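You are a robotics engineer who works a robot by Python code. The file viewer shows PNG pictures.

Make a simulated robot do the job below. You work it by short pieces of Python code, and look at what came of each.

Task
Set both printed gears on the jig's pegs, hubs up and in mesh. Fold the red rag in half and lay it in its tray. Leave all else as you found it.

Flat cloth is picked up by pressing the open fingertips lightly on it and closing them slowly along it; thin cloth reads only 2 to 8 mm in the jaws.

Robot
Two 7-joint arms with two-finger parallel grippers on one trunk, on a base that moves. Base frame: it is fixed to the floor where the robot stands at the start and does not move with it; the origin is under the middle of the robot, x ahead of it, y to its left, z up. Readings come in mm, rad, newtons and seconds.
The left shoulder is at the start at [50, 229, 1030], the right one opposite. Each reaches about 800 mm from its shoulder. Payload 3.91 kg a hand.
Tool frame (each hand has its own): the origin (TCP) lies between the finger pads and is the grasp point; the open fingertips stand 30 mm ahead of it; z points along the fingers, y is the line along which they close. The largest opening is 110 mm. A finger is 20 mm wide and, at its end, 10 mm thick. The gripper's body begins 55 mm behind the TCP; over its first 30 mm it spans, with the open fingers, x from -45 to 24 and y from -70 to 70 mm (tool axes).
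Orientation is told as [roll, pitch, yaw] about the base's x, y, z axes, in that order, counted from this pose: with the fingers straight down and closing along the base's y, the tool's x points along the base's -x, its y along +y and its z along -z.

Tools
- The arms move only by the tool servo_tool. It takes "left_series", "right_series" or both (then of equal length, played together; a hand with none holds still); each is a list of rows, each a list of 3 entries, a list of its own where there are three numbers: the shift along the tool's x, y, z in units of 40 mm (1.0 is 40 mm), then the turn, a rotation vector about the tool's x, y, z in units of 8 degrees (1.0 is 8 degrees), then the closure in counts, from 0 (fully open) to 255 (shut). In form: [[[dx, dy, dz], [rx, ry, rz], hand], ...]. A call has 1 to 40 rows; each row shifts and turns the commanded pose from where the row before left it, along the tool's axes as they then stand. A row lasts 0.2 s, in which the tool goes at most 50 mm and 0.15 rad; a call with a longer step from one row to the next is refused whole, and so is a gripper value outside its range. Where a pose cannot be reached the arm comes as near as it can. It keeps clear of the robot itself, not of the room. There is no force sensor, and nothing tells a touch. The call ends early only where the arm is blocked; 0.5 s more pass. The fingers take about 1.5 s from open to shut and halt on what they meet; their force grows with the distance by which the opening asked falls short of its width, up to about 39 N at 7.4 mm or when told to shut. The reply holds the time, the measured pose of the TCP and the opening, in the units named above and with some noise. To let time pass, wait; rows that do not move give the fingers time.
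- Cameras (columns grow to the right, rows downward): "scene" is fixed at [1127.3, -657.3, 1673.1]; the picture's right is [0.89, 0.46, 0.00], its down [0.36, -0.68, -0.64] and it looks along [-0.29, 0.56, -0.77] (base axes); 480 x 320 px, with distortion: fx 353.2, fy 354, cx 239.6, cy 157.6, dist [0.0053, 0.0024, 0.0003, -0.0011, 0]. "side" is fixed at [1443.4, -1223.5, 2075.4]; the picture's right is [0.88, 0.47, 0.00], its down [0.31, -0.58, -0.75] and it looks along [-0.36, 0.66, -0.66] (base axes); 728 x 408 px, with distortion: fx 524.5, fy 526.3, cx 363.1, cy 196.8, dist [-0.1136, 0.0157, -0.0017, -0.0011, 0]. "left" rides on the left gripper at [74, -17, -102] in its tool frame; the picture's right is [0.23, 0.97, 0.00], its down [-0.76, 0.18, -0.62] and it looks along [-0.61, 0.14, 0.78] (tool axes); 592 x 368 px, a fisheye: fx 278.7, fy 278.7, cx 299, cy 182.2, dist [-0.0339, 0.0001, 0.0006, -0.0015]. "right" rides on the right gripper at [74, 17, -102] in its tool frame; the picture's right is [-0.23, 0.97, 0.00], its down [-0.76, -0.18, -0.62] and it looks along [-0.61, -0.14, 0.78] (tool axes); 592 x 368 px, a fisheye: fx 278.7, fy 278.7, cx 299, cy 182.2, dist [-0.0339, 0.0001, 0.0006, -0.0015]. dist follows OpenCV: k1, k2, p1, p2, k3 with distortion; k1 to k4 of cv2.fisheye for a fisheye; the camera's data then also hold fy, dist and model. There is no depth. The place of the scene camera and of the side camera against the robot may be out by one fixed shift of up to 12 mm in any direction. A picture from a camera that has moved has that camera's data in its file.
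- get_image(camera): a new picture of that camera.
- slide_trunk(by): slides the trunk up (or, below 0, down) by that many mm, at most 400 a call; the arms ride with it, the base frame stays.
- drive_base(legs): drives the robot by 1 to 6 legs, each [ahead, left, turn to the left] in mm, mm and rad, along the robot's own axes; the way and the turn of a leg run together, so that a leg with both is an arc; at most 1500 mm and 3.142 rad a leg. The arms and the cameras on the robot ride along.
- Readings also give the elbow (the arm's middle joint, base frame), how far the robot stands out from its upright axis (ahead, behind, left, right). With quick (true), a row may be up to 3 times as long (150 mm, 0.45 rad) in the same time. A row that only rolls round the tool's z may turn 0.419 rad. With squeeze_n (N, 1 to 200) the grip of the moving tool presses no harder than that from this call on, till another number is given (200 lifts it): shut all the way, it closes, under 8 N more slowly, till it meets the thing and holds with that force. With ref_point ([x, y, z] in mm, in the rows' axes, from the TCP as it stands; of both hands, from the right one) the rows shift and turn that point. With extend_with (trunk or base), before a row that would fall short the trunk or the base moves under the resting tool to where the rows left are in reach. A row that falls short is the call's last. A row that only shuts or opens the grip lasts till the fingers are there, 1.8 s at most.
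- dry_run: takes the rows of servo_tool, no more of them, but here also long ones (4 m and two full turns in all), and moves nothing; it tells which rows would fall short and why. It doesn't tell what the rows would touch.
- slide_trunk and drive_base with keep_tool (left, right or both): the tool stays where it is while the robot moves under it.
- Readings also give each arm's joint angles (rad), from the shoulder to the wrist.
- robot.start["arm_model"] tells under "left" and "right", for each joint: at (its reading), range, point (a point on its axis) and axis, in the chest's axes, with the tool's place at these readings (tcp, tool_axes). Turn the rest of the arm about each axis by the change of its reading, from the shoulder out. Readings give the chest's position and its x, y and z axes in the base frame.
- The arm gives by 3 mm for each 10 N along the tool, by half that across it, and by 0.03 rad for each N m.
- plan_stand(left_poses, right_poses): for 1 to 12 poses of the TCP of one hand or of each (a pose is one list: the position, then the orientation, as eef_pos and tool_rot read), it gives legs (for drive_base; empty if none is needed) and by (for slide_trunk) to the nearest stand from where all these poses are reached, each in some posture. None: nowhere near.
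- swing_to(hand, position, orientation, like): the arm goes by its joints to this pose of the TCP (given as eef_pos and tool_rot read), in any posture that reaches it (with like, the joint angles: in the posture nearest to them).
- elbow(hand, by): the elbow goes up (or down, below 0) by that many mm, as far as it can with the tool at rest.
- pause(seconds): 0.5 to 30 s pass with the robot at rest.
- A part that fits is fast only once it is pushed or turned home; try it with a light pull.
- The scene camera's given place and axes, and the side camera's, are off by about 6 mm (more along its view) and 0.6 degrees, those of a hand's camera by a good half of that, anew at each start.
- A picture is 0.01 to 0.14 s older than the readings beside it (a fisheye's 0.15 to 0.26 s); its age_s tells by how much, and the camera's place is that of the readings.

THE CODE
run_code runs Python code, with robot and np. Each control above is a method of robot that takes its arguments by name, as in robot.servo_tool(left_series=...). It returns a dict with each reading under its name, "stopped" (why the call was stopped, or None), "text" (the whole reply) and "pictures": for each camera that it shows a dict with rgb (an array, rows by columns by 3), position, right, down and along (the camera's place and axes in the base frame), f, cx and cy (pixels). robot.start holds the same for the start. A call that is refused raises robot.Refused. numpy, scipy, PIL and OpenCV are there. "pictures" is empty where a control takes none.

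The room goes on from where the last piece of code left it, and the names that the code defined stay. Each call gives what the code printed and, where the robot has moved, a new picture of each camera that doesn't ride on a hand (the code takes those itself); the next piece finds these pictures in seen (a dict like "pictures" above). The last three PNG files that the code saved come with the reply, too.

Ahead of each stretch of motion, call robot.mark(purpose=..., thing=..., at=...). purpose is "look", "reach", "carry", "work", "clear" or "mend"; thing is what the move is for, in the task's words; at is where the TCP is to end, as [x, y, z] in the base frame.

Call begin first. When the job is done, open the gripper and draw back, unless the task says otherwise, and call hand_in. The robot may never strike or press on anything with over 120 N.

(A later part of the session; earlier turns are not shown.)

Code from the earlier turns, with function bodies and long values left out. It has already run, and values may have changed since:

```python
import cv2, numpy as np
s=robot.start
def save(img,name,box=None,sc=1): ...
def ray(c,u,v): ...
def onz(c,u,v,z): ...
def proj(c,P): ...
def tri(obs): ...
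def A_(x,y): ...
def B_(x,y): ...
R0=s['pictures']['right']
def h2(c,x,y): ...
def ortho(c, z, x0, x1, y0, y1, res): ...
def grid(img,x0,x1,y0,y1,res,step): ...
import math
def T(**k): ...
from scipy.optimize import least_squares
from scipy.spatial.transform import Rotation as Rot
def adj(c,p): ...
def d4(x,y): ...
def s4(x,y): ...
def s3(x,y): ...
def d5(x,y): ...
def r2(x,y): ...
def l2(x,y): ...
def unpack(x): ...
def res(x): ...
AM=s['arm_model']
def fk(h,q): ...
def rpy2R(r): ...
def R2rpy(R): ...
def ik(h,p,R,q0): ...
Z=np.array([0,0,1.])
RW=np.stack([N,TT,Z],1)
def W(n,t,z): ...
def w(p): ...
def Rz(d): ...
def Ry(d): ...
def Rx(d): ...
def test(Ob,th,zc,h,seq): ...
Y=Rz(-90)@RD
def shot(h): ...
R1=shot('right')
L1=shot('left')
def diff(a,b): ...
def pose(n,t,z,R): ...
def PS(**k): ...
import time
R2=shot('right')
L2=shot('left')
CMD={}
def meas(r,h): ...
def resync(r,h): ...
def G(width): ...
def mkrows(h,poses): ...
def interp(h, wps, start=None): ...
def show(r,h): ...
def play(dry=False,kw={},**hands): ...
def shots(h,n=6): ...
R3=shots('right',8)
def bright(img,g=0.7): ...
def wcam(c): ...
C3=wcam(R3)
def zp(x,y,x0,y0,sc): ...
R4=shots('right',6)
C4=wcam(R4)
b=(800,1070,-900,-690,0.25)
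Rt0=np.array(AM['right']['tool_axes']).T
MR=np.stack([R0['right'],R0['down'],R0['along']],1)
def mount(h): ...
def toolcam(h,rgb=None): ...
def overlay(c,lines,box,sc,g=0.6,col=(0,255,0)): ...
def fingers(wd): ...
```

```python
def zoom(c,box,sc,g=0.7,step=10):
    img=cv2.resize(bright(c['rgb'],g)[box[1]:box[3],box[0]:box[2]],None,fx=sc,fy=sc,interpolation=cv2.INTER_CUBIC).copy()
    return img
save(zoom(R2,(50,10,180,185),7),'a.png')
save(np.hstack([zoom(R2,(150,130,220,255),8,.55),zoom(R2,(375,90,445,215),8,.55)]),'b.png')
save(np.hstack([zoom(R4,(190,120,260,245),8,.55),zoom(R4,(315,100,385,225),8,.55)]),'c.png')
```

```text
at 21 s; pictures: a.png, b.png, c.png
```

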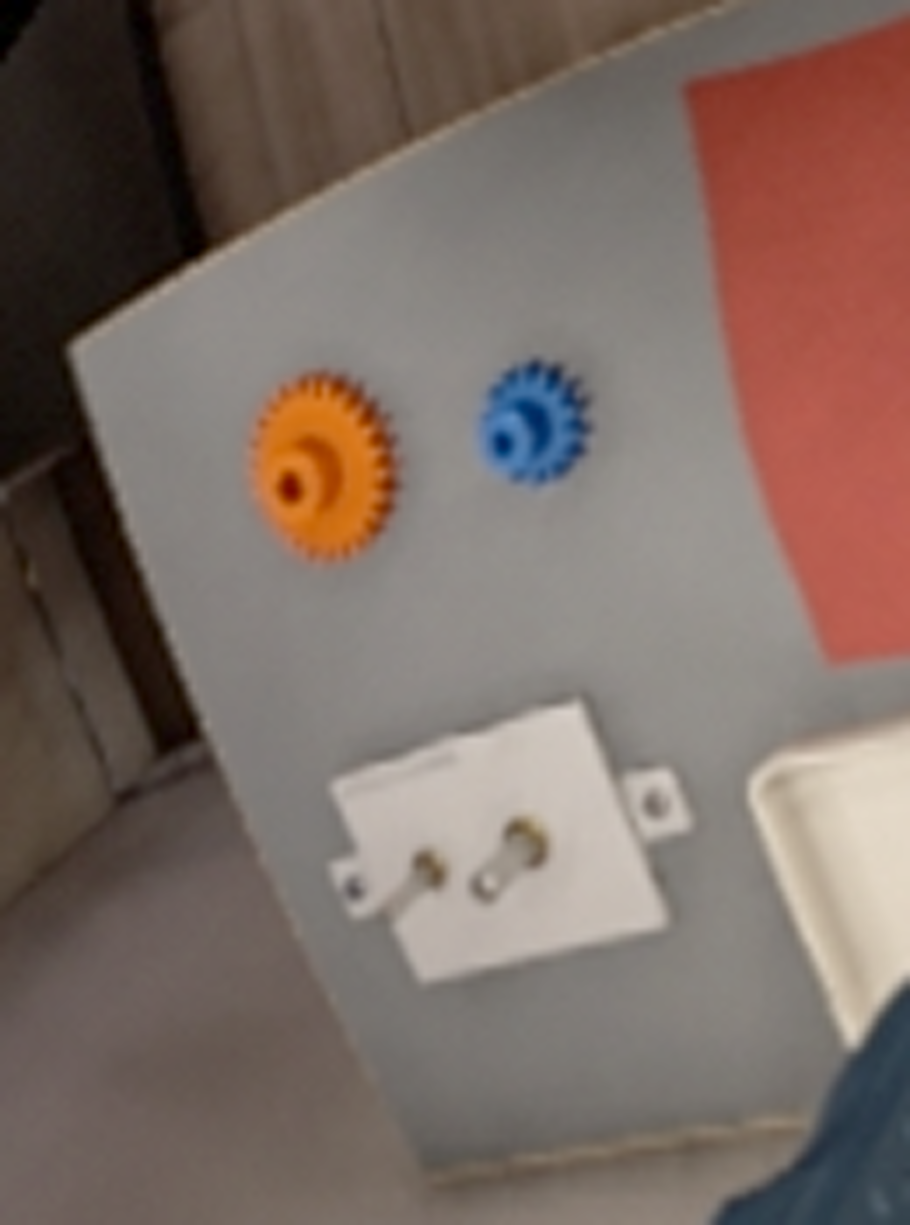

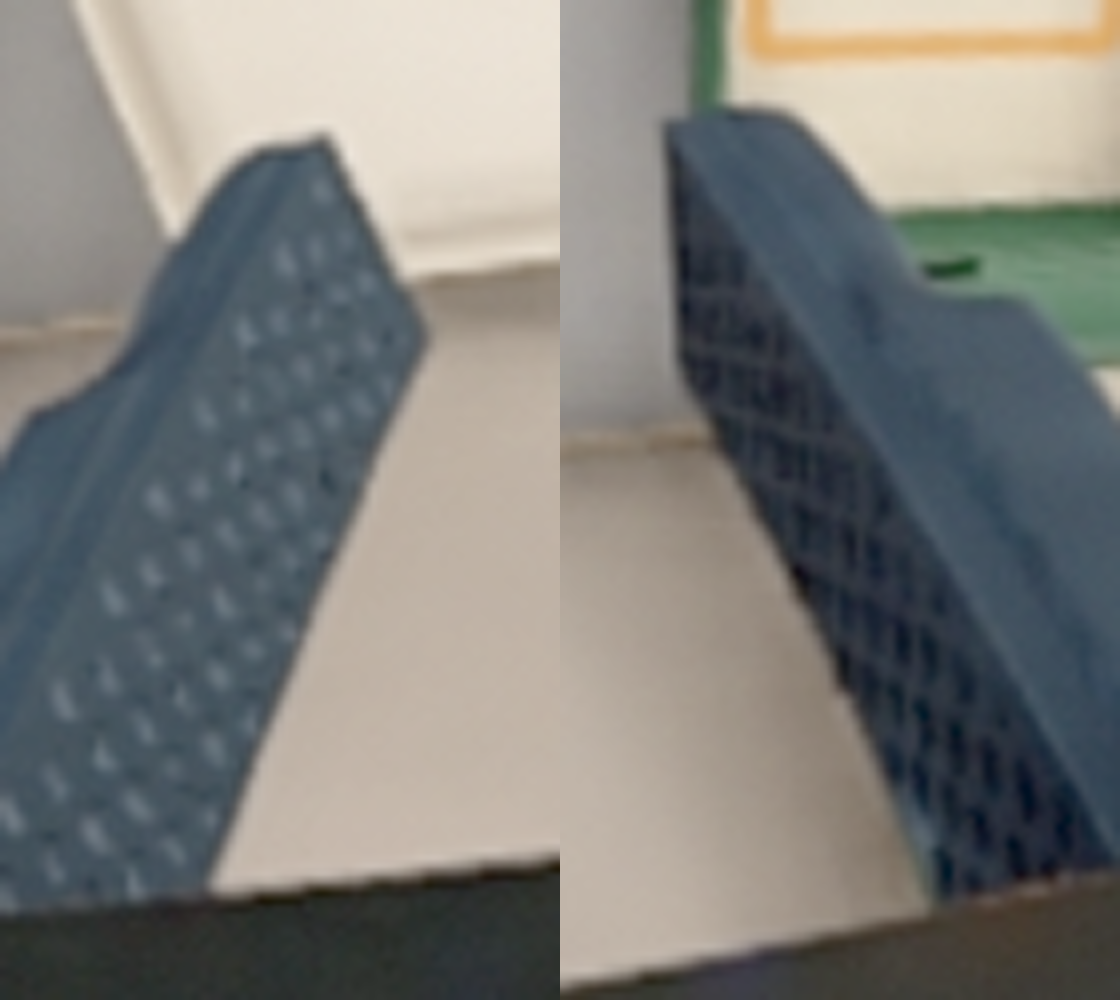

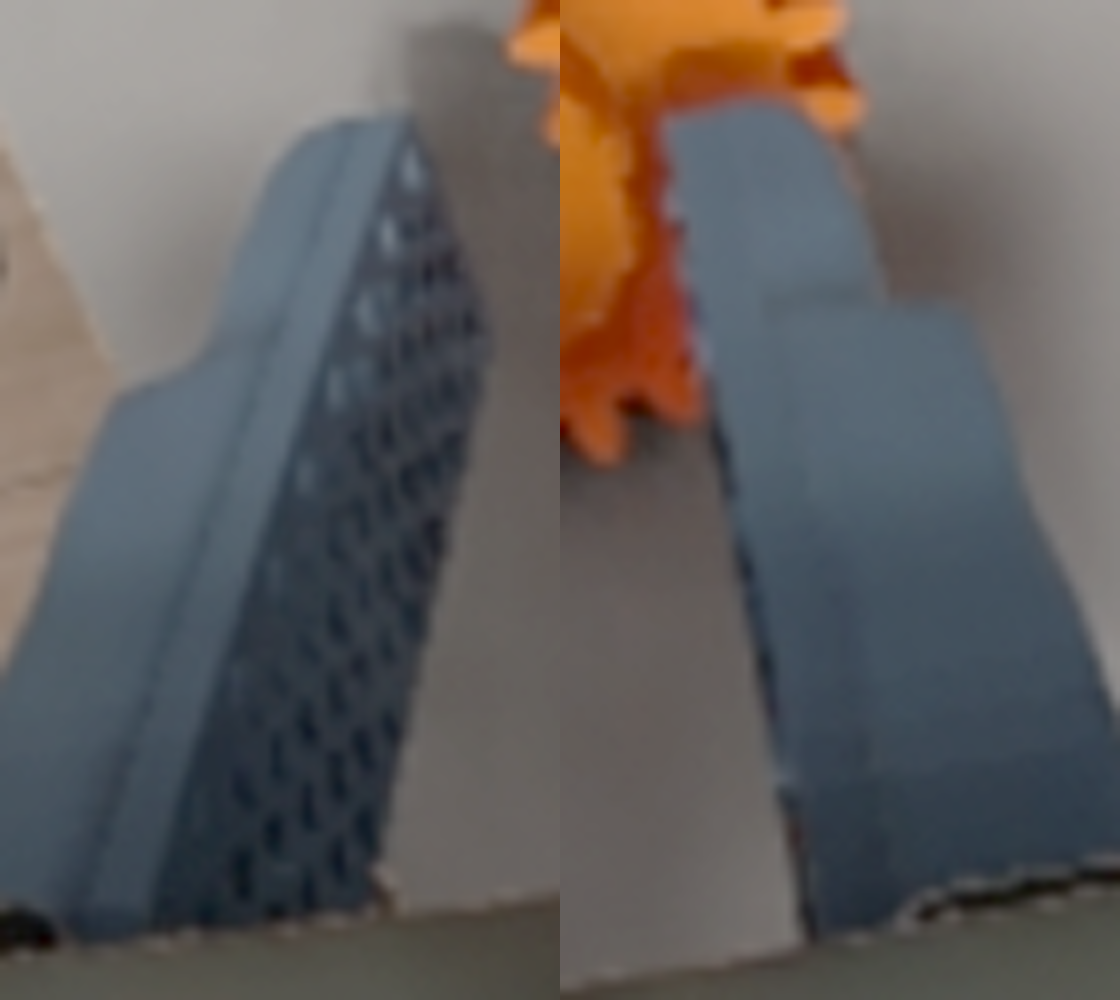

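```python
mpos,mM=mount('right')
def toolpose_of(c,h='right'):
    pos,M=mount(h);Rc=np.stack([c['right'],c['down'],c['along']],1);U,_,V=np.linalg.svd(Rc);Rc=U@V
    Rt=Rc@M.T;return np.array(c['position'])-Rt@pos,Rt
def camfrom(p,R,dm,rgb=None,h='right'):
    pos,M=mount(h);c=dict(s['pictures'][h]);c['position']=p+R@(pos+dm[:3])
    c['right'],c['down'],c['along']=(R@Rot.from_rotvec(dm[3:6]*1e-3).as_matrix()@M).T;c['rgb']=rgb;return c
VW={'2':wcam(R2),'3':C3,'4':C4}
for k,c in VW.items():
    p,R=toolpose_of(c);print(k,p,np.round(np.degrees(Rot.from_matrix(R@Y.T).as_rotvec()),2).tolist())
OB=[]
def add(v,box,sc,d,sig=0.3):
    for k,xy in d.items():OB.append((v,k,np.array(zp(*xy,*box,sc)),sig))
add('2',(50,10),7,{'ob':(291,486),'bb':(502,442),'p1':(488,884),'A':(582,700),'B':(668,925),'C':(423,983),'D':(331,781),'sL':(655,803),'sR':(352,888)},.35)
add('2',(50,10),7,{'w1':(526,842),'w2':(429,868),'BR':(427,1183)},.6)
add('3',(385,10),7,{'A':(80,256),'B':(653,223),'C':(610,987),'D':(133,1078),'sL':(372,137),'sR':(373,1087),'p1':(508,637),'p2':(487,963),'e1':(301,1144),'e2':(430,1118)})
add('3',(385,10),7,{'w1':(403,548),'w2':(398,857)},.5)
add('3',(240,10),7,{'ob':(373,980),'bb':(305,260)},.2)
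add('3',(0,0),2,{'BR':(1026,350)},.7);add('4',(0,0),2,{'BR':(1117,343)},.7)
add('4',(435,0),7,{'C':(628,975),'D':(98,1077),'sR':(365,1099),'p1':(641,470),'p2':(581,924),'e1':(276,1169),'e2':(417,1140)})
add('4',(435,0),7,{'w1':(455,375),'w2':(431,792)},.5)
add('4',(170,50),5,{'ob':(666,394)},.2)
FO=[(110.1,10,-1,zp(326,133,150,130,8)),(110.1,-10,-1,zp(431,338,150,130,8)),(110.1,10,1,zp(666-560,120,375,90,8)),(110.1,-10,1,zp(678-560,368,375,90,8)),
(45.9,10,-1,zp(409,110,190,120,8)),(45.9,-10,-1,zp(494,335,190,120,8)),(45.9,10,1,zp(660-560,120,315,100,8))]
FL_=[(110.1,-10,-1,zp(208,885,150,130,8)),(110.1,-10,1,zp(932-560,900,375,90,8)),(110.1,10,1,zp(1115-560,860,375,90,8)),(45.9,-10,-1,zp(375,860,190,120,8)),(45.9,10,-1,zp(152,925,190,120,8))]
def BA(extra=None,verbose=True):
    global DM,PT,VC,VP,FG
    vs=list(VW);ks=sorted({o[1] for o in OB});TP={v:toolpose_of(VW[v]) for v in vs}
    X0=[]
    for k in ks:
        oo=[(VW[v],*uv) for v,kk,uv,_ in OB if kk==k]
        X0.append(tri(oo)[0] if len(oo)>1 else onz(*oo[0],860))
    nv=len(vs)
    def un(x):
        dm=x[:6];fg=x[6:9];vp={};vc={}
        for i,v in enumerate(vs):
            d=x[9+6*i:15+6*i];p,R=TP[v];vp[v]=(p+d[:3],Rot.from_rotvec(d[3:]*1e-3).as_matrix()@R);vc[v]=camfrom(*vp[v],dm,VW[v]['rgb'])
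        return dm,fg,vp,vc,dict(zip(ks,x[9+6*nv:].reshape(-1,3)))
    def f(x):
        dm,fg,vp,vc,Pt=un(x);r=[]
        for v in vs:
            oo=[o for o in OB if o[0]==v]
            if oo:r+=list(((proj(vc[v],[Pt[o[1]] for o in oo])-[o[2] for o in oo])/np.array([o[3] for o in oo])[:,None]).ravel())
        tc=camfrom(np.zeros(3),np.eye(3),dm)
        for wd,x_,sg,uv in FO:r+=list((proj(tc,[x_*(1+fg[0]/10),sg*(wd/2+fg[1]),30+fg[2]])[0]-uv)/.4)
        for wd,x_,sg,uv in FL_:
            o,d=ray(tc,*uv);a=np.array([x_*(1+fg[0]/10),sg*(wd/2+fg[1]),0]);nn=np.cross(d,Z);r.append((a-o)@nn/np.linalg.norm(nn)/.4)
        r+=list(dm[:3]/4)+list(dm[3:]/7)+list(fg/[.7,.5,.5])
        for i in range(nv):r+=list(x[9+6*i:12+6*i]/.6)+list(x[12+6*i:15+6*i]/2.)
        for k in 'BCD':r.append((Pt[k][2]-Pt['A'][2])/.1)
        r+=list((Pt['A']+Pt['C']-Pt['B']-Pt['D'])[:2]/.2);r.append((Pt['A']-Pt['B'])@(Pt['C']-Pt['B'])/120/.2)
        r.append((Pt['p1'][2]-Pt['p2'][2])/.3);r.append((Pt['w1'][2]-Pt['w2'][2])/.3);r.append((Pt['sL'][2]-Pt['sR'][2])/.2);r.append((Pt['e1'][2]-Pt['e2'][2])/.2)
        r+=list((Pt['p1']-Pt['w1'])[:2]/.2)+list((Pt['p2']-Pt['w2'])[:2]/.2)
        if extra:r+=extra(Pt,vp,vc,dm)
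        return np.array(r)
    so=least_squares(f,np.r_[np.zeros(9+6*nv),np.ravel(X0)],loss='soft_l1',x_scale=1.)
    DM,FG,VP,VC,PT=un(so.x)
    if verbose:
        print('cost',so.cost,len(so.fun),'mount',np.round(DM,2).tolist(),'fing',np.round(FG,2).tolist())
        for i,v in enumerate(vs):print(v,np.round(so.x[9+6*i:15+6*i],2).tolist(),np.round(VP[v][0],2).tolist(),np.round(np.degrees(Rot.from_matrix(VP[v][1]@Y.T).as_rotvec()),2).tolist())
        for k in ks:print(k,np.round(PT[k],2).tolist())
    return so
so=BA();print(np.round(so.fun,1))
```

```text
2 [ 881.1 -390.1 1254. ] [-0.07, 0.14, 94.83]
3 [ 864.5 -773.6  982.8] [0.36, -0.34, -0.24]
4 [ 844.9 -824.   919.9] [0.17, -0.06, -0.12]
cost 22.482241058244796 136 mount [-1.83, 4.98, 2.46, -4.91, -9.75, -7.37] fing [-0.48, 0.45, -0.03]
2 [0.32, 0.23, -0.09, 1.61, -0.91, 12.36] [881.4, -389.83, 1253.88] [-0.04, 0.02, 95.53]
3 [-0.59, -0.13, -0.41, 0.26, 1.38, -0.24] [863.91, -773.69, 982.42] [0.38, -0.26, -0.25]
4 [0.14, -0.09, 0.62, -0.23, -2.05, -0.7] [845.08, -824.04, 920.48] [0.16, -0.17, -0.15]
A [957.6, -756.1, 858.23]
B [1042.45, -755.6, 858.24]
BR [1129.71, -935.43, 853.96]
C [1043.15, -878.01, 858.23]
D [958.28, -878.55, 858.24]
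bb [867.61, -737.62, 875.44]
e1 [989.11, -900.73, 854.52]
e2 [1012.8, -900.8, 854.51]
ob [853.05, -828.52, 873.4]
p1 [999.7, -799.12, 889.17]
p2 [1000.12, -846.61, 889.07]
sL [999.31, -743.65, 856.95]
sR [1000.02, -890.29, 856.94]
w1 [999.65, -799.13, 859.85]
w2 [1000.1, -846.68, 859.92]
[ 0.   0.1  0.4  0.5 -1.   0.9 -0.9 -0.6  2.1 -0.4  0.1  0.3 -0.7  0.5  0.3 -0.2  1.3 -0.1  0.3 -0.3  0.6  0.2 -0.2 -0.3  0.2  0.   0.   0.1 -0.3
 -0.4 -0.1 -0.1  0.   0.1 -0.4  0.5 -0.1 -0.8 -0.2  0.8  0.3 -0.4 -0.3 -0.  -0.   0.   0.1 -0.1  0.2  0.1 -0.1  0.1  0.6  0.2 -0.3 -0.2  0.2  0.8
  0.  -0.4  0.3 -0.1 -0.5  0.3  0.1 -0.  -0.3  0.3  0.3  0.   0.8 -0.   0.  -0.6 -0.2 -0.  -1.2 -0.3 -1.9 -0.  -1.2  0.3  0.1  0.2  0.  -0.5  0.7
 -0.3  0.2  0.5  0.6  1.5  0.2  1.3  0.4 -0.5  1.2  0.6 -0.7 -1.4 -1.1 -0.7  0.9 -0.1  0.5  0.4 -0.2  0.8 -0.5  6.2 -1.  -0.2 -0.7  0.1  0.7 -0.1
  0.2 -0.1  1.  -0.1 -1.  -0.3  0.1 -0.1  0.   0.   0.2  0.1  0.3 -0.2  0.   0.1  0.2  0.1  0.1  0.4]
at 21 s; pictures: none, as the robot has not moved
```

```python
from scipy.special import expit
def rays(c,box):
    u,v=np.meshgrid(np.arange(box[0],box[2]),np.arange(box[1],box[3]))
    K=np.array([[c['f'],0,c['cx']],[0,c['fy'],c['cy']],[0,0,1.]])
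    xy=cv2.fisheye.undistortPoints(np.stack([u.ravel(),v.ravel()],1).astype(float).reshape(-1,1,2),K,np.array(c['dist'],float).reshape(4,1)).reshape(-1,2)
    d=xy[:,:1]*c['right']+xy[:,1:]*c['down']+c['along']
    return d/np.linalg.norm(d,axis=1)[:,None],u.ravel(),v.ravel()
def gsdf(x,y,nt,ph,g):
    r=np.hypot(x,y);a=np.arctan2(y,x)-ph;p=2*np.pi/nt;a=np.abs((a+p/2)%p-p/2)*r
    rp=nt*1.25*g['s'];rt=rp+g['ad'];rr=rp-g['de']
    hw=np.interp(r,[rr,rp,rt],[g['h0'],g['h1'],g['h2']])
    return np.minimum(r-rr,np.maximum(r-rt,(a-hw)*.95))
def gear_layers(c,d,nt,g):
    Rg=Rot.from_rotvec([g.get('ax',0),g.get('ay',0),0]).as_matrix()
    o=Rg.T@(c['position']-[g['x'],g['y'],g['z']]);dd=d@Rg
    def at(z):
        k=(z-o[2])/dd[:,2];return o[0]+k*dd[:,0],o[1]+k*dd[:,1]
    sg=np.linalg.norm(o)/278.7*g['bl']
    m=lambda sd:expit(-sd/sg)
    x,y=at(0);top=m(gsdf(x,y,nt,g['ph'],g))
    sil=m(np.min([gsdf(*at(z),nt,g['ph'],g) for z in np.linspace(0,-g['th'],9)],0))
    rh=np.hypot(*at(g['hh']));ht=m(rh-g['rh']);bo=m(rh-g['rb'])
    hs=m(np.min([np.hypot(*at(z)) for z in np.linspace(0,g['hh'],12)],0)-g['rh'])
    L=[bo,ht-bo,hs-ht,top*(1-hs),(sil-top)*(1-hs),(1-sil)*(1-hs)]
    return L,np.hypot(x,y)
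def prep(c,nt,g,masks=(),marg=7):
    R_=nt*1.25+2.5+marg;a=np.linspace(0,6.28,40)
    uv=proj(c,np.stack([g['x']+R_*np.cos(a),g['y']+R_*np.sin(a),0*a+g['z']],1))
    box=[max(0,int(uv[:,0].min())),max(0,int(uv[:,1].min())),min(592,int(uv[:,0].max())+1),min(368,int(uv[:,1].max())+1)]
    d,u,v=rays(c,box);L,r=gear_layers(c,d,nt,g);ok=r<R_
    M=np.zeros((368,592),np.uint8)
    for poly in masks:cv2.fillPoly(M,[np.round(poly).astype(np.int32)],1)
    ok&=M[v,u]==0
    U=(u-u.mean())/(np.ptp(u)/2);V=(v-v.mean())/(np.ptp(v)/2)
    return dict(c=c,d=d[ok],u=u[ok],v=v[ok],U=U[ok],V=V[ok],I=c['rgb'][v[ok],u[ok]].astype(float),box=box)
def gres(D,nt,g,ret=False):
    L,_=gear_layers(D['c'],D['d'],nt,g);U,V=D['U'],D['V'];B1=[1+0*U,U,V];B2=B1+[U*U,U*V,V*V];B3=B2+[U**3,V**3,U*U*V,U*V*V]
    A=np.stack([l*b for l,B in zip(L,(B1,B1,B1,B3,B1,B3)) for b in B],1)
    co=np.linalg.solve(A.T@A+1e-2*np.eye(A.shape[1]),A.T@D['I']);Mo=A@co
    return Mo if ret else (Mo-D['I']).ravel()
STEP=dict(ph=.01,ax=.01,ay=.01,s=.01,bl=.1)
def gfit(Ds,nt,g,free,pri={}):
    def mk(x):
        h=dict(g)
        for k,v in zip(free,x):h[k]=g[k]+v*STEP.get(k,1)
        return h
    so=least_squares(lambda x:np.concatenate([gres(D,nt,mk(x)) for D in Ds]),np.zeros(len(free)),loss='soft_l1',f_scale=6,diff_step=None,max_nfev=30)
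    return mk(so.x),float(np.sqrt(np.mean(so.fun**2)))
def gphase(Ds,nt,g):
    phs=np.arange(12)/12*2*np.pi/nt;e=[sum(np.sum(gres(D,nt,dict(g,ph=p))**2) for D in Ds) for p in phs];return dict(g,ph=float(phs[np.argmin(e)]))
def gshow(D,nt,g,sc=5):
    b=D['box'];im=D['c']['rgb'].copy();im[D['v'],D['u']]=np.clip(gres(D,nt,g,True),0,255)
    return cv2.resize(bright(np.hstack([D['c']['rgb'][b[1]:b[3],b[0]:b[2]],im[b[1]:b[3],b[0]:b[2]]])),None,fx=sc,fy=sc,interpolation=cv2.INTER_CUBIC)
def fmask(wd,pad=2.0):
    tc=camfrom(np.zeros(3),np.eye(3),DM);out=[]
    for sg in(1,-1):
        for z0,z1,th in((10,30,10),(-50,12,20)):
            Q=[[x,sg*y,z] for x in(-10-pad,10+pad) for y in(wd/2-pad,wd/2+th+pad) for z in(z0,z1+pad*.5)]
            out.append(cv2.convexHull(proj(tc,Q).astype(np.float32)).reshape(-1,2))
    return out
def pg(g):return {k:round(float(v),3) for k,v in g.items()}
g0=dict(s=1,ad=2.5,de=3,h0=2.2,h1=1.8,h2=.8,th=10,hh=14,bl=.4,ph=0,ax=0,ay=0)
go=dict(g0,x=853,y=-828.3,z=860,rh=13,rb=6);gb=dict(g0,x=867.6,y=-737.6,z=860,rh=10,rb=4)
Do=[prep(VC['3'],24,go,fmask(51)),prep(VC['4'],24,go,fmask(46))]
go=gphase(Do,24,go);go,e=gfit(Do,24,go,'x y z ph s de h0 h1 h2 th hh rh rb bl'.split());print(pg(go),e)
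Db=[prep(VC['3'],14,gb)];gb['z']=go['z'];gb['hh']=go['hh'];gb['th']=go['th']
gb=gphase(Db,14,gb);gb,e=gfit(Db,14,gb,'x y ph s de h0 h1 h2 hh rh rb bl'.split());print(pg(gb),e)
save(gshow(Do[1],24,go),'a.png');save(gshow(Db[0],14,gb,8),'b.png')
```

```text
{'s': 0.97, 'ad': 2.5, 'de': 2.371, 'h0': 2.166, 'h1': 1.866, 'h2': 0.775, 'th': 9.412, 'hh': 13.48, 'bl': 0.639, 'ph': 0.187, 'ax': 0.0, 'ay': 0.0, 'x': 853.184, 'y': -828.304, 'z': 860.332, 'rh': 13.175, 'rb': 6.003} 6.14302762845363
{'s': 0.959, 'ad': 2.5, 'de': 2.407, 'h0': 2.26, 'h1': 1.849, 'h2': 0.836, 'th': 9.412, 'hh': 12.148, 'bl': 0.493, 'ph': 0.21, 'ax': 0.0, 'ay': 0.0, 'x': 867.546, 'y': -737.857, 'z': 860.332, 'rh': 9.357, 'rb': 4.188} 4.6196546019370555
at 21 s; pictures: a.png, b.png
```

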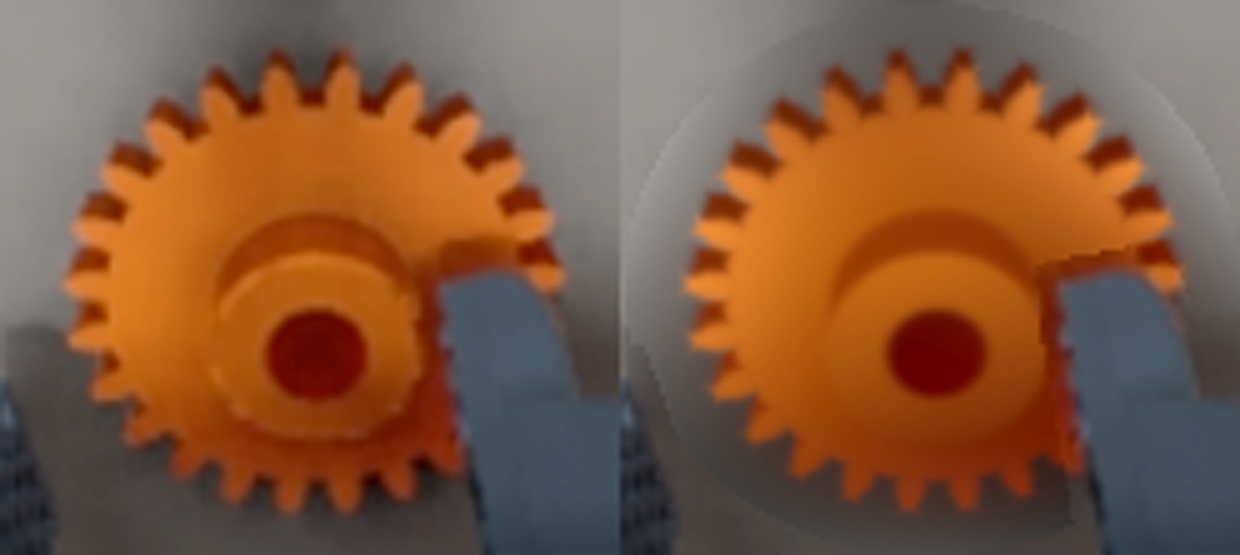

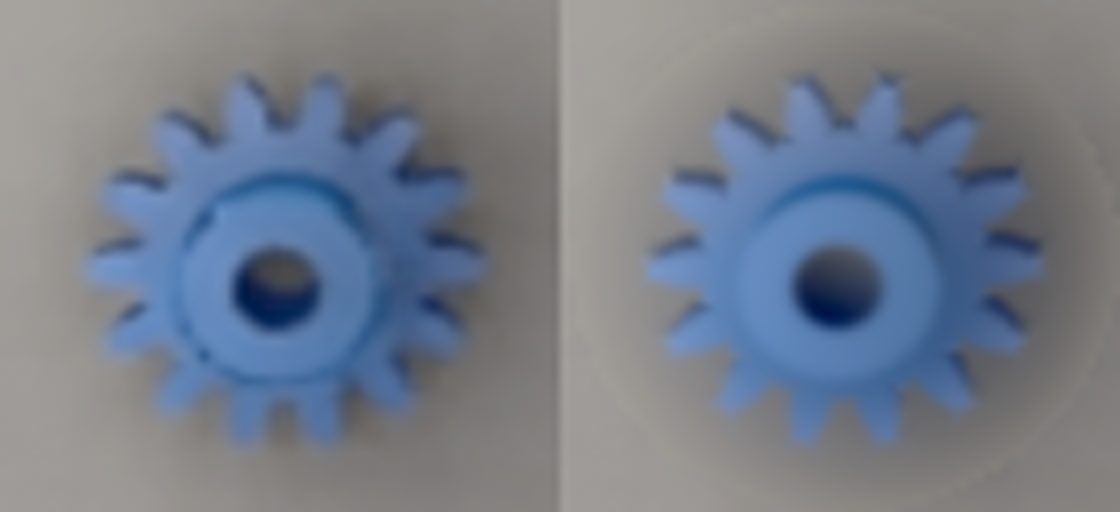

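```python
robot.mark(purpose='reach',thing='orange gear',at=[float(x) for x in W(854.5,-829.4,894.5)])
ps=interp('right',[((854.5,-829.4,906),Y,G(42),2,'lin'),((854.5,-829.4,894.5),Y,G(38),3,'o'),((854.5,-829.4,894.5),Y,255,1)])
r=play(right=ps,kw=dict(squeeze_n=30))
R5=shots('right',6);C5=wcam(R5);print(toolpose_of(C5)[0])
save(bright(R5['rgb']),'a.png',None,2)
```

```text
right at [ 854.9 -828.6  894.6] cmd [ 854.5 -829.4  894.5] rot err deg [0.17, -0.0, -0.21] width 24.2 q [1.485, 1.628, -1.901, 1.491, -1.527, 1.157, -1.63] elbow [ 583.9 -792.9 1201.4] chest [ 484.8 -259.9 1211.4] stopped None
[ 855.8 -828.6  893.3]
at 23 s; pictures: scene, side, a.png
```

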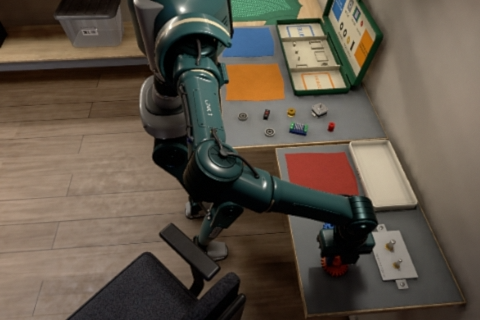

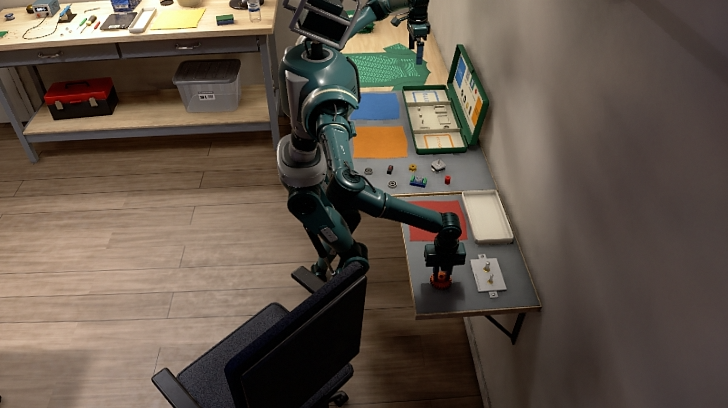

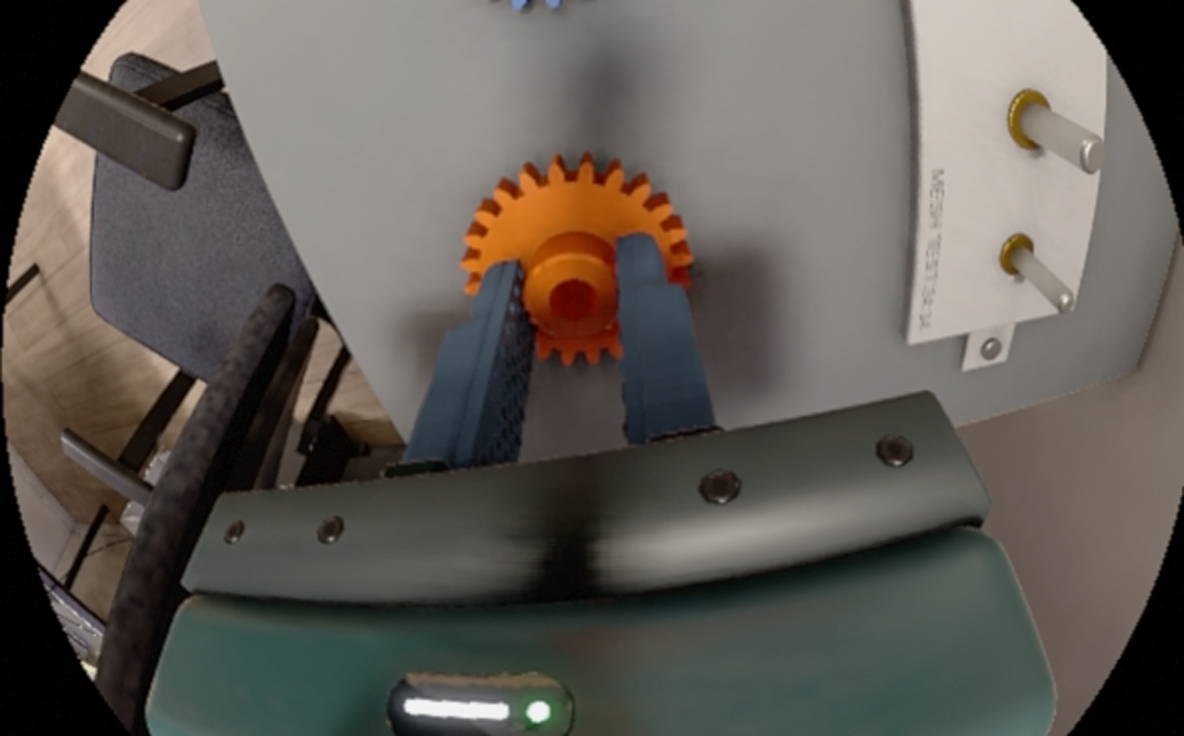

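```python
def spline(h,pts,n,R=None,g=None,ease='io'):
    from scipy.interpolate import CubicSpline,PchipInterpolator
    p,R0_,g0_=CMD[h];Q=np.array([w(p)]+[list(q) for q in pts],float)
    d=np.r_[0,np.cumsum(np.linalg.norm(np.diff(Q,axis=0),axis=1)**.7)];cs=PchipInterpolator(d,Q)
    uu=np.linspace(0,d[-1],400);Ls=np.r_[0,np.cumsum(np.linalg.norm(np.diff(cs(uu),axis=0),axis=1))]
    Rn=R0_ if R is None else RW@R;rv=Rot.from_matrix(R0_.T@Rn).as_rotvec();g1=g0_ if g is None else g;out=[]
    for i in range(1,n+1):
        u=i/n
        if ease=='io':u=(1-math.cos(math.pi*u))/2
        out.append((W(*cs(np.interp(u*Ls[-1],Ls,uu))),R0_@Rot.from_rotvec(rv*u).as_matrix(),g0_+(g1-g0_)*u))
    return out
robot.mark(purpose='carry',thing='orange gear',at=[float(x) for x in W(1001,-800.2,905)])
r=play(right=spline('right',[(858,-829,925),(900,-820,956),(980,-804,956),(1001,-800.2,943)],13))
R6=shots('right',6);C6=wcam(R6);print(toolpose_of(C6)[0])
save(bright(R6['rgb'],.85),'a.png',None,2)
save(zoom(R6,(200,0,390,200),6,.9),'b.png')
save(zoom(R5,(440,20,570,195),7,.9),'c.png')
```

```text
right at [ 998.5 -800.   942.7] cmd [1001.  -800.2  943. ] rot err deg [0.17, -0.0, -0.21] width 24.2 q [1.525, 1.189, -1.799, 1.012, -1.436, 1.333, -1.672] elbow [ 710.5 -754.1 1202. ] chest [ 485.7 -258.7 1212.5] stopped None
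[1000.2 -799.6  942.7]
at 26 s; pictures: scene, side, a.png, b.png, c.png
```

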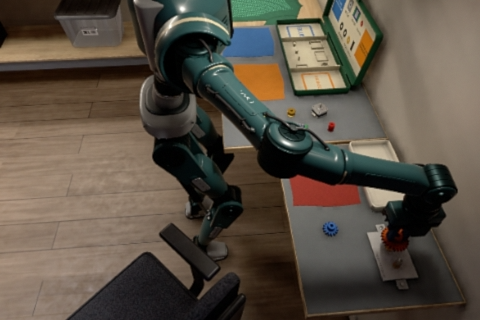

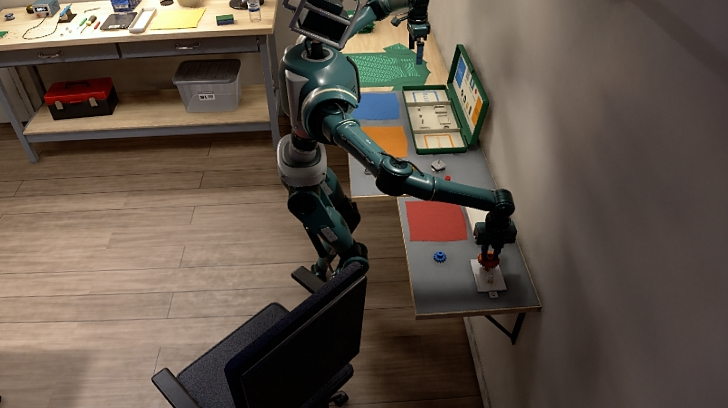

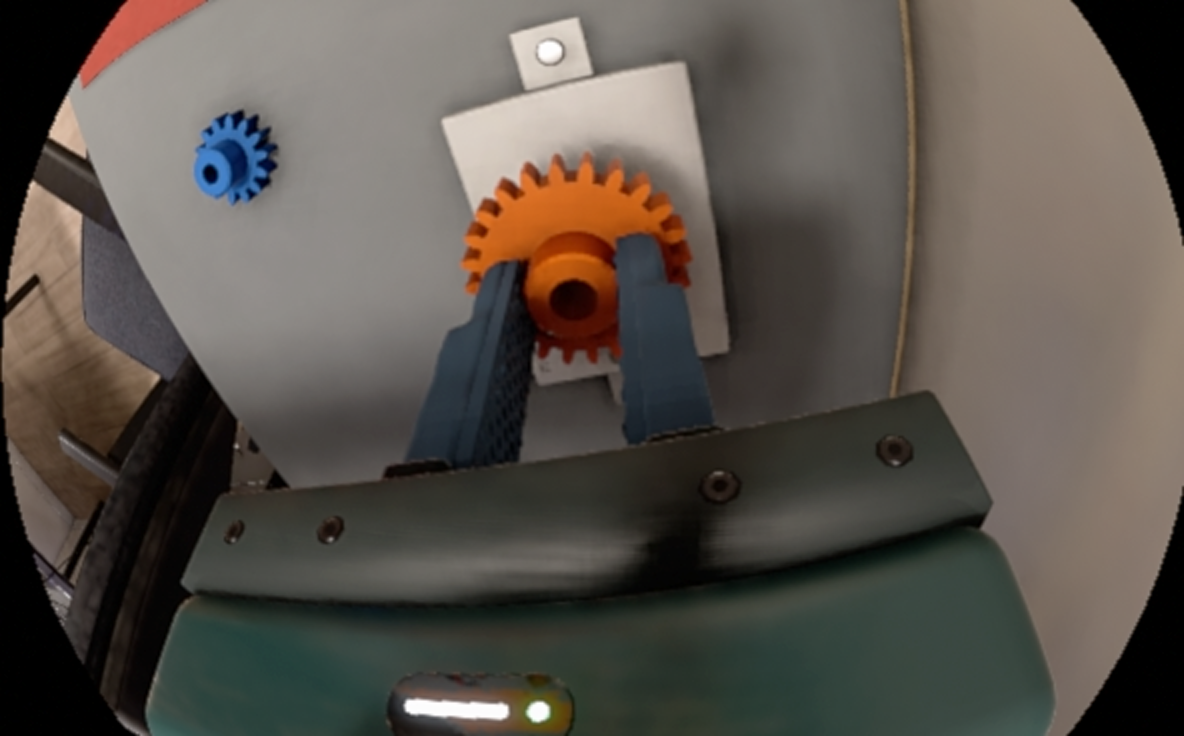

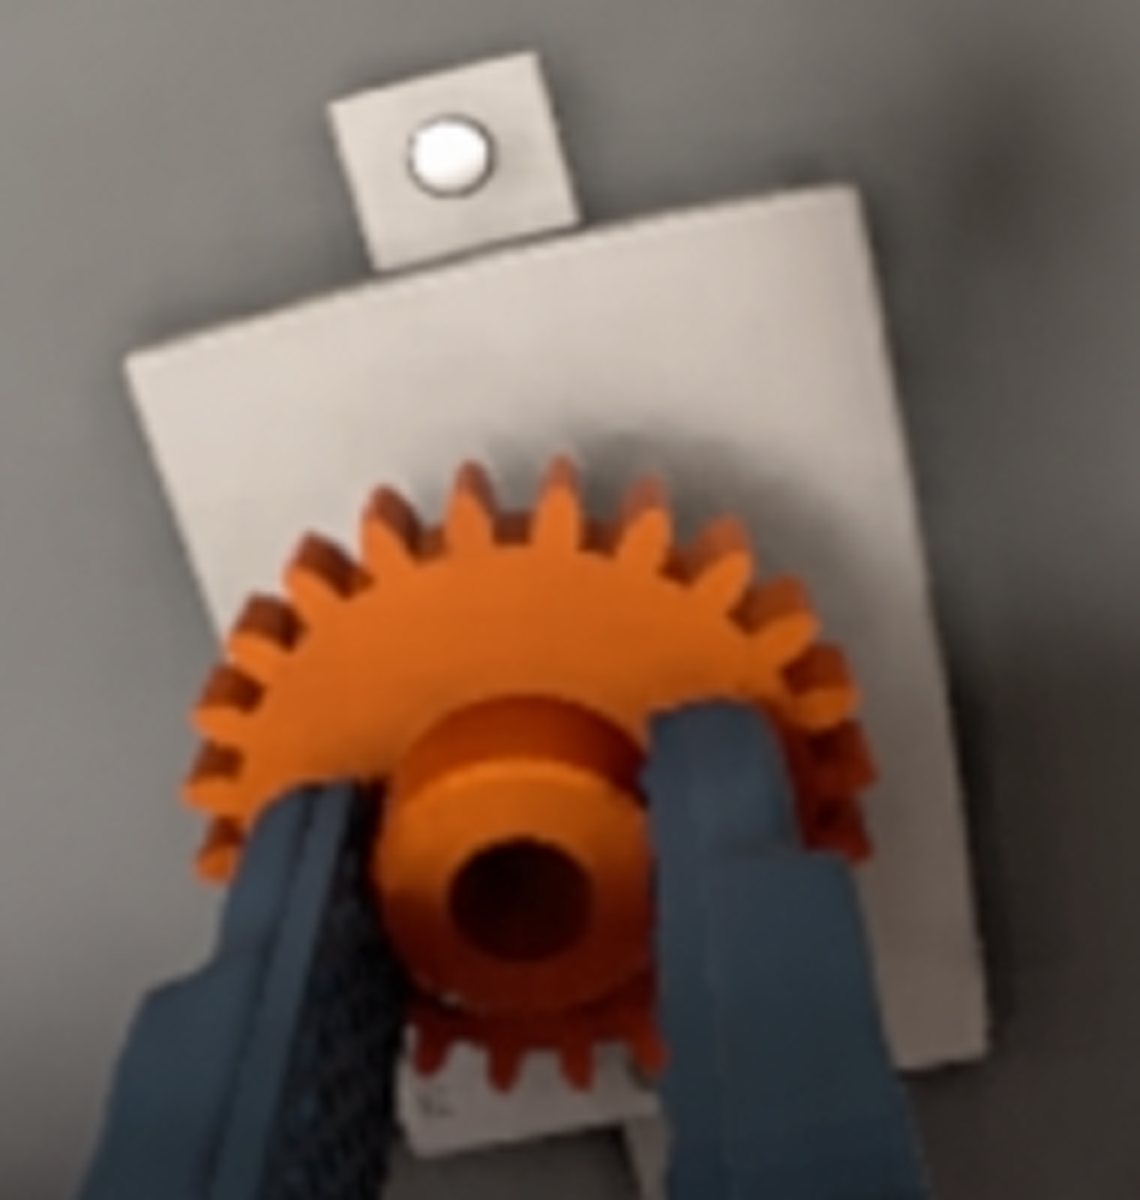

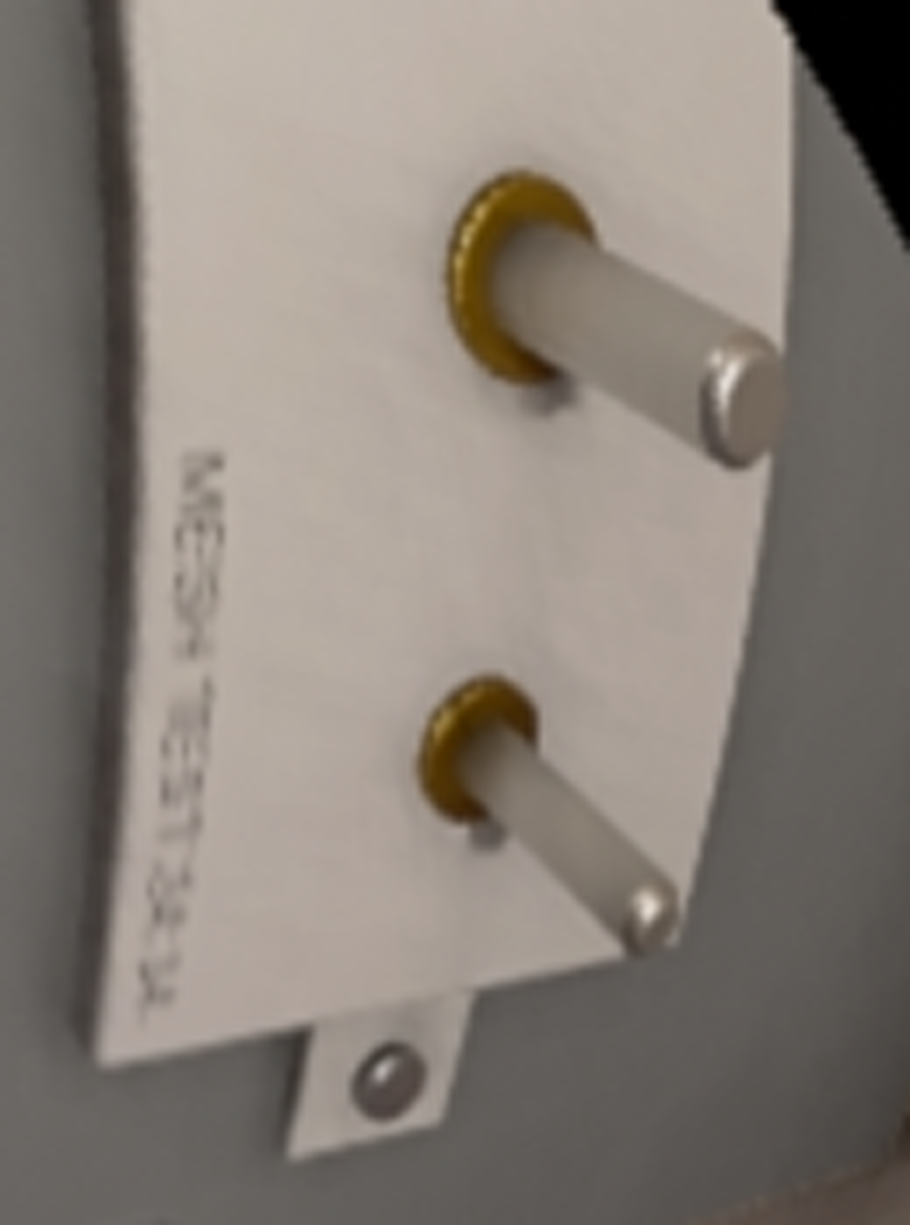

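```python
from scipy.ndimage import map_coordinates,gaussian_filter1d
VW['5']=C5;VW['6']=C6
add('5',(440,20),7,{'C':(682,943),'D':(99,1067),'sR':(388,1081),'p1':(747,399),'p2':(654,916),'e1':(288,1161),'e2':(441,1123)})
add('5',(440,20),7,{'w1':(523,278),'w2':(478,750)},.5)
add('6',(200,0),6,{'A':(123,357),'B':(856,183),'C':(988,1052),'D':(415,1160),'sL':(451,155),'e3':(327,105),'e4':(538,50)})
add('3',(385,10),7,{'e3':(277,63),'e4':(441,60)})
add('6',(0,0),2,{'bb':(210,174)},.4)
so=BA()
```

```text
cost 37.3186114198419 186 mount [-2.34, 5.24, 2.51, -3.13, -6.78, -6.54] fing [-0.51, 0.37, -0.03]
2 [0.49, 0.5, -0.07, 3.85, -3.08, 14.04] [881.56, -389.56, 1253.91] [-0.05, -0.18, 95.63]
3 [0.14, -0.41, -0.49, 0.26, 0.7, -0.54] [864.64, -773.96, 982.34] [0.38, -0.3, -0.27]
4 [0.7, -0.21, 0.43, -0.03, -1.85, -1.39] [845.63, -824.17, 920.3] [0.17, -0.16, -0.19]
5 [-0.51, -0.09, -0.55, 0.15, 1.15, 0.12] [855.32, -828.71, 892.8] [0.27, -0.0, -0.21]
6 [-2.14, 0.26, 0.92, 0.99, 0.52, 0.94] [998.01, -799.31, 943.64] [0.33, -0.04, -0.15]
A [958.73, -756.39, 857.02]
B [1043.57, -756.13, 857.02]
BR [1131.47, -937.02, 851.67]
C [1043.89, -878.61, 857.02]
D [958.95, -878.98, 857.04]
bb [868.07, -738.28, 872.6]
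e1 [990.0, -901.82, 852.86]
e2 [1013.63, -901.8, 852.84]
e3 [989.24, -734.45, 852.98]
e4 [1013.11, -734.34, 853.08]
ob [853.47, -829.12, 872.19]
p1 [1000.58, -799.67, 888.25]
p2 [1000.89, -847.23, 888.12]
sL [1001.05, -744.12, 854.46]
sR [1001.42, -891.85, 854.45]
w1 [1000.52, -799.73, 858.55]
w2 [1000.85, -847.37, 858.65]
at 26 s; pictures: none, as the robot has not moved
```

```python
J=dict(x=PT['p1'][0],y=PT['p1'][1],z=PT['A'][2],w=0.006,a0=-42.4,a1=42.5,b0=-79.1,b1=43.3,e0=-11.8,e1=11.8,eb0=-101.5,eb1=66,ez=-3.8,dist=47.5,rw1=9.3,rw2=7.5,wh=2,rp1=5.5,rp2=3.6,ph=30.5)
def jw(J,Q):
    Q=np.atleast_2d(np.array(Q,float));c,s_=math.cos(J['w']),math.sin(J['w'])
    return np.stack([J['x']+c*Q[:,0]-s_*Q[:,1],J['y']+s_*Q[:,0]+c*Q[:,1],J['z']+Q[:,2]],1)
def seg(a,b,n):return np.linspace(a,b,n+2)[1:-1]
def jcurves(J,cp):
    # list of (name, points, outward offset points, channel, sign of outward gradient)
    out=[]
    def line(nm,a,b,n,o):Q=seg(a,b,n);out.append((nm,jw(J,Q),jw(J,Q+np.array(o)*.2),'L',-1))
    a0,a1,b0,b1=J['a0'],J['a1'],J['b0'],J['b1']
    line('p',[a0,b0,0],[a0,b1,0],40,[-1,0,0]);line('p',[a1,b0,0],[a1,b1,0],40,[1,0,0])
    for b_,sg in((b0,-1),(b1,1)):
        line('p',[a0,b_,0],[-16,b_,0],9,[0,sg,0]);line('p',[16,b_,0],[a1,b_,0],9,[0,sg,0])
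    for b_,eb,sg in((b0-8,J['eb0'],-1),(b1+2,J['eb1'],1)):
        z=J['ez'];line('e',[J['e0'],eb,z],[J['e1'],eb,z],6,[0,sg,0]);line('e',[J['e0'],b_,z],[J['e0'],eb,z],5,[-1,0,0]);line('e',[J['e1'],b_,z],[J['e1'],eb,z],5,[1,0,0])
    for i,b_ in((1,0),(2,-J['dist'])):
        c0=jw(J,[0,b_,0])[0];az=math.atan2(cp[1]-c0[1],cp[0]-c0[0]);rw=J['rw%d'%i];rp=J['rp%d'%i]
        a=np.linspace(-2.05,2.05,27);z=np.where(np.abs(a)<np.pi/2,0,J['wh']);e=np.stack([np.cos(az+a),np.sin(az+a),0*a],1)
        Q=c0+e*rw+z[:,None]*Z;out.append(('w%d'%i,Q,Q+.2*e,'B',1))
        dh=np.linalg.norm((cp-c0)[:2]);b2=math.acos(rp/dh)
        for sg in(1,-1):
            e=np.array([math.cos(az+sg*b2),math.sin(az+sg*b2),0]);Q=c0+e*rp+np.linspace(13,25,7)[:,None]*Z;out.append(('s%d'%i,Q,Q+.2*e,'L',1))
    return out
def hmask(wd,gear=None):
    M=np.zeros((368,592),np.uint8)
    for poly in fmask(wd,3):cv2.fillPoly(M,[np.round(poly).astype(np.int32)],1)
    cv2.fillPoly(M,[np.array([[0,368],[0,262],[105,242],[300,222],[470,190],[500,250],[592,250],[592,368]])],1)
    if gear is not None:
        tc=camfrom(np.zeros(3),np.eye(3),DM);a=np.linspace(0,6.28,40)
        Q=np.vstack([np.stack([gear*np.cos(a),gear*np.sin(a),0*a+z],1) for z in(32,43)])
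        cv2.fillPoly(M,[np.round(cv2.convexHull(proj(tc,Q).astype(np.float32))).astype(np.int32)],1)
    u,v=np.meshgrid(np.arange(592),np.arange(368));M[np.hypot(u-299,v-182)>288]=1
    return M
def edges(c,J,M,skip=()):
    I=c['rgb'].astype(float);ch={'L':I@[.3,.59,.11],'B':I[...,2]};E=[];ts=np.arange(-3,3.01,.1)
    for ci,(nm,Q,Qo,cn,sg) in enumerate(jcurves(J,c['position'])):
        if nm in skip:continue
        uv=proj(c,Q);uo=proj(c,Qo);tg=np.gradient(uv,axis=0);nr=np.stack([tg[:,1],-tg[:,0]],1)
        if nm[0]=='w':
            Qt=Q+np.cross(Z,Qo-Q);tg=proj(c,Qt)-uv;nr=np.stack([tg[:,1],-tg[:,0]],1)
        nr/=np.linalg.norm(nr,axis=1)[:,None];nr*=np.sign(np.sum(nr*(uo-uv),1))[:,None]
        for i,(p,n_) in enumerate(zip(uv,nr)):
            if not(4<p[0]<587 and 4<p[1]<363) or M[int(p[1]),int(p[0])]:continue
            t_=np.array([-n_[1],n_[0]]);k=(0,) if nm[0]=='w' else(-1,0,1)
            pr=np.mean([map_coordinates(ch[cn],[p[1]+ts*n_[1]+j*t_[1],p[0]+ts*n_[0]+j*t_[0]],order=1) for j in k],0)
            gr=sg*gaussian_filter1d(pr,5,order=1,mode='nearest')*10;j=np.argmax(gr[10:-10])+10
            if gr[j]<(6 if nm[0]=='s' else 12) or j in(10,len(ts)-11):continue
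            E.append((ci,i,p+n_*ts[j],n_,nm))
    return E
MK={'3':hmask(51),'4':hmask(46),'5':hmask(24.2,35),'6':hmask(24.2,35)};SK={'6':('w1','w2','s1','s2')}
SIG={'p':.25,'e':.3,'w':.25,'s':.4}
def BA2(vs,freeJ,it=2,fixm=False):
    global J,DM
    for _ in range(it):
        ED={v:edges(VC[v],J,MK[v],SK.get(v,())) for v in vs};TP={v:toolpose_of(VW[v]) for v in vs};nJ=len(freeJ);J0=dict(J);DM0=DM.copy();V0=dict(VP)
        ks=[k for k in('p1','p2','bb','ob','sL','sR') if not fixm]
        def un(x):
            Jn=dict(J0)
            for k,d in zip(freeJ,x):Jn[k]=J0[k]+d*(.01 if k=='w' else 1)
            dm=DM0+(0 if fixm else x[nJ:nJ+6]);vp={};vc={}
            for i,v in enumerate(vs):
                d=x[nJ+6+6*i:nJ+12+6*i];vp[v]=(V0[v][0]+d[:3],Rot.from_rotvec(d[3:]*1e-3).as_matrix()@V0[v][1]);vc[v]=camfrom(*vp[v],dm,VW[v]['rgb'])
            Pt={k:PT[k]+d for k,d in zip(ks,x[nJ+6+6*len(vs):].reshape(-1,3))}
            return Jn,dm,vp,vc,Pt
        def f(x):
            Jn,dm,vp,vc,Pt=un(x);r=[]
            for v in vs:
                cu=jcurves(Jn,vc[v]['position']);uv=proj(vc[v],[cu[e[0]][1][e[1]] for e in ED[v]])
                r+=list(np.sum((uv-[e[2] for e in ED[v]])*[e[3] for e in ED[v]],1)/[SIG[e[4][0]] for e in ED[v]])
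                r+=list((vp[v][0]-TP[v][0])/.5)+list(Rot.from_matrix(vp[v][1]@TP[v][1].T).as_rotvec()/1e-3)
                for vv,k,q,sg in OB:
                    if vv==v and k in ks:r+=list((proj(vc[v],Pt[k])[0]-q)/sg)
            if not fixm:
                tc=camfrom(np.zeros(3),np.eye(3),dm)
                for wd,x_,sg,q in FO:r+=list((proj(tc,[x_*(1+FG[0]/10),sg*(wd/2+FG[1]),30+FG[2]])[0]-q)/.4)
                r+=list(dm[:3]/4)+list(dm[3:]/7)
                r+=list((Pt['p1']-jw(Jn,[0,0,Jn['ph']])[0])/.15)+list((Pt['p2']-jw(Jn,[0,-Jn['dist'],Jn['ph']])[0])/.15)
            else:r+=list(x[nJ:nJ+6])
            return np.array(r)
        so=least_squares(f,np.zeros(nJ+6+6*len(vs)+3*len(ks)),loss='soft_l1',max_nfev=25)
        J,DM,vp,vc,Pt=un(so.x);VP.update(vp);VC.update(vc);PT.update(Pt)
    print('cost',round(so.cost,1),len(so.fun),'mount',np.round(DM,2).tolist());print(pg(J))
    for v in vs:print(v,len(ED[v]),np.round(VP[v][0],2).tolist(),np.round(np.degrees(Rot.from_matrix(VP[v][1]@Y.T).as_rotvec()),2).tolist(),'d',np.round(VP[v][0]-TP[v][0],2).tolist(),np.round(Rot.from_matrix(VP[v][1]@TP[v][1].T).as_rotvec()*1e3,1).tolist())
    for k in ks:print(k,np.round(PT[k],2).tolist())
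t0=time.time();BA2(['3','4','5','6'],list(J));print(time.time()-t0)
save(overlay(VC['5'],[c[1] for c in jcurves(J,VC['5']['position'])],(440,20,570,195),7,.9),'a.png')
save(overlay(VC['6'],[c[1] for c in jcurves(J,VC['6']['position'])],(200,0,390,200),6,.9),'b.png')
```

```text
cost 110.8 738 mount [-2.94, 6.15, 2.23, 1.44, -2.39, -2.05]
{'x': 1003.05, 'y': -801.273, 'z': 853.082, 'w': -0.001, 'a0': -43.71, 'a1': 42.583, 'b0': -80.061, 'b1': 44.642, 'e0': -12.453, 'e1': 11.446, 'eb0': -102.638, 'eb1': 66.897, 'ez': -3.713, 'dist': 48.645, 'rw1': 9.754, 'rw2': 7.643, 'wh': 2.564, 'rp1': 6.016, 'rp2': 4.003, 'ph': 31.301}
3 220 [864.85, -773.54, 982.92] [0.37, -0.34, -0.17] d [0.35, 0.02, 0.09] [0.1, -0.1, 1.2]
4 186 [845.41, -824.22, 919.89] [0.21, -0.11, -0.17] d [0.48, -0.26, 0.02] [0.8, -1.0, -1.0]
5 176 [855.04, -828.52, 891.87] [0.19, -0.04, -0.21] d [-0.78, 0.11, -1.47] [-1.2, 0.6, 0.2]
6 76 [999.93, -799.45, 943.24] [0.28, -0.05, -0.22] d [-0.23, 0.11, 0.51] [0.0, 0.3, -0.3]
p1 [1003.09, -801.21, 884.44]
p2 [1003.02, -849.68, 884.32]
bb [867.8, -737.89, 870.27]
ob [852.86, -830.02, 869.75]
sL [1002.73, -744.23, 851.2]
sR [1003.03, -894.66, 850.11]
22.488853931427002
at 26 s; pictures: a.png, b.png
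```

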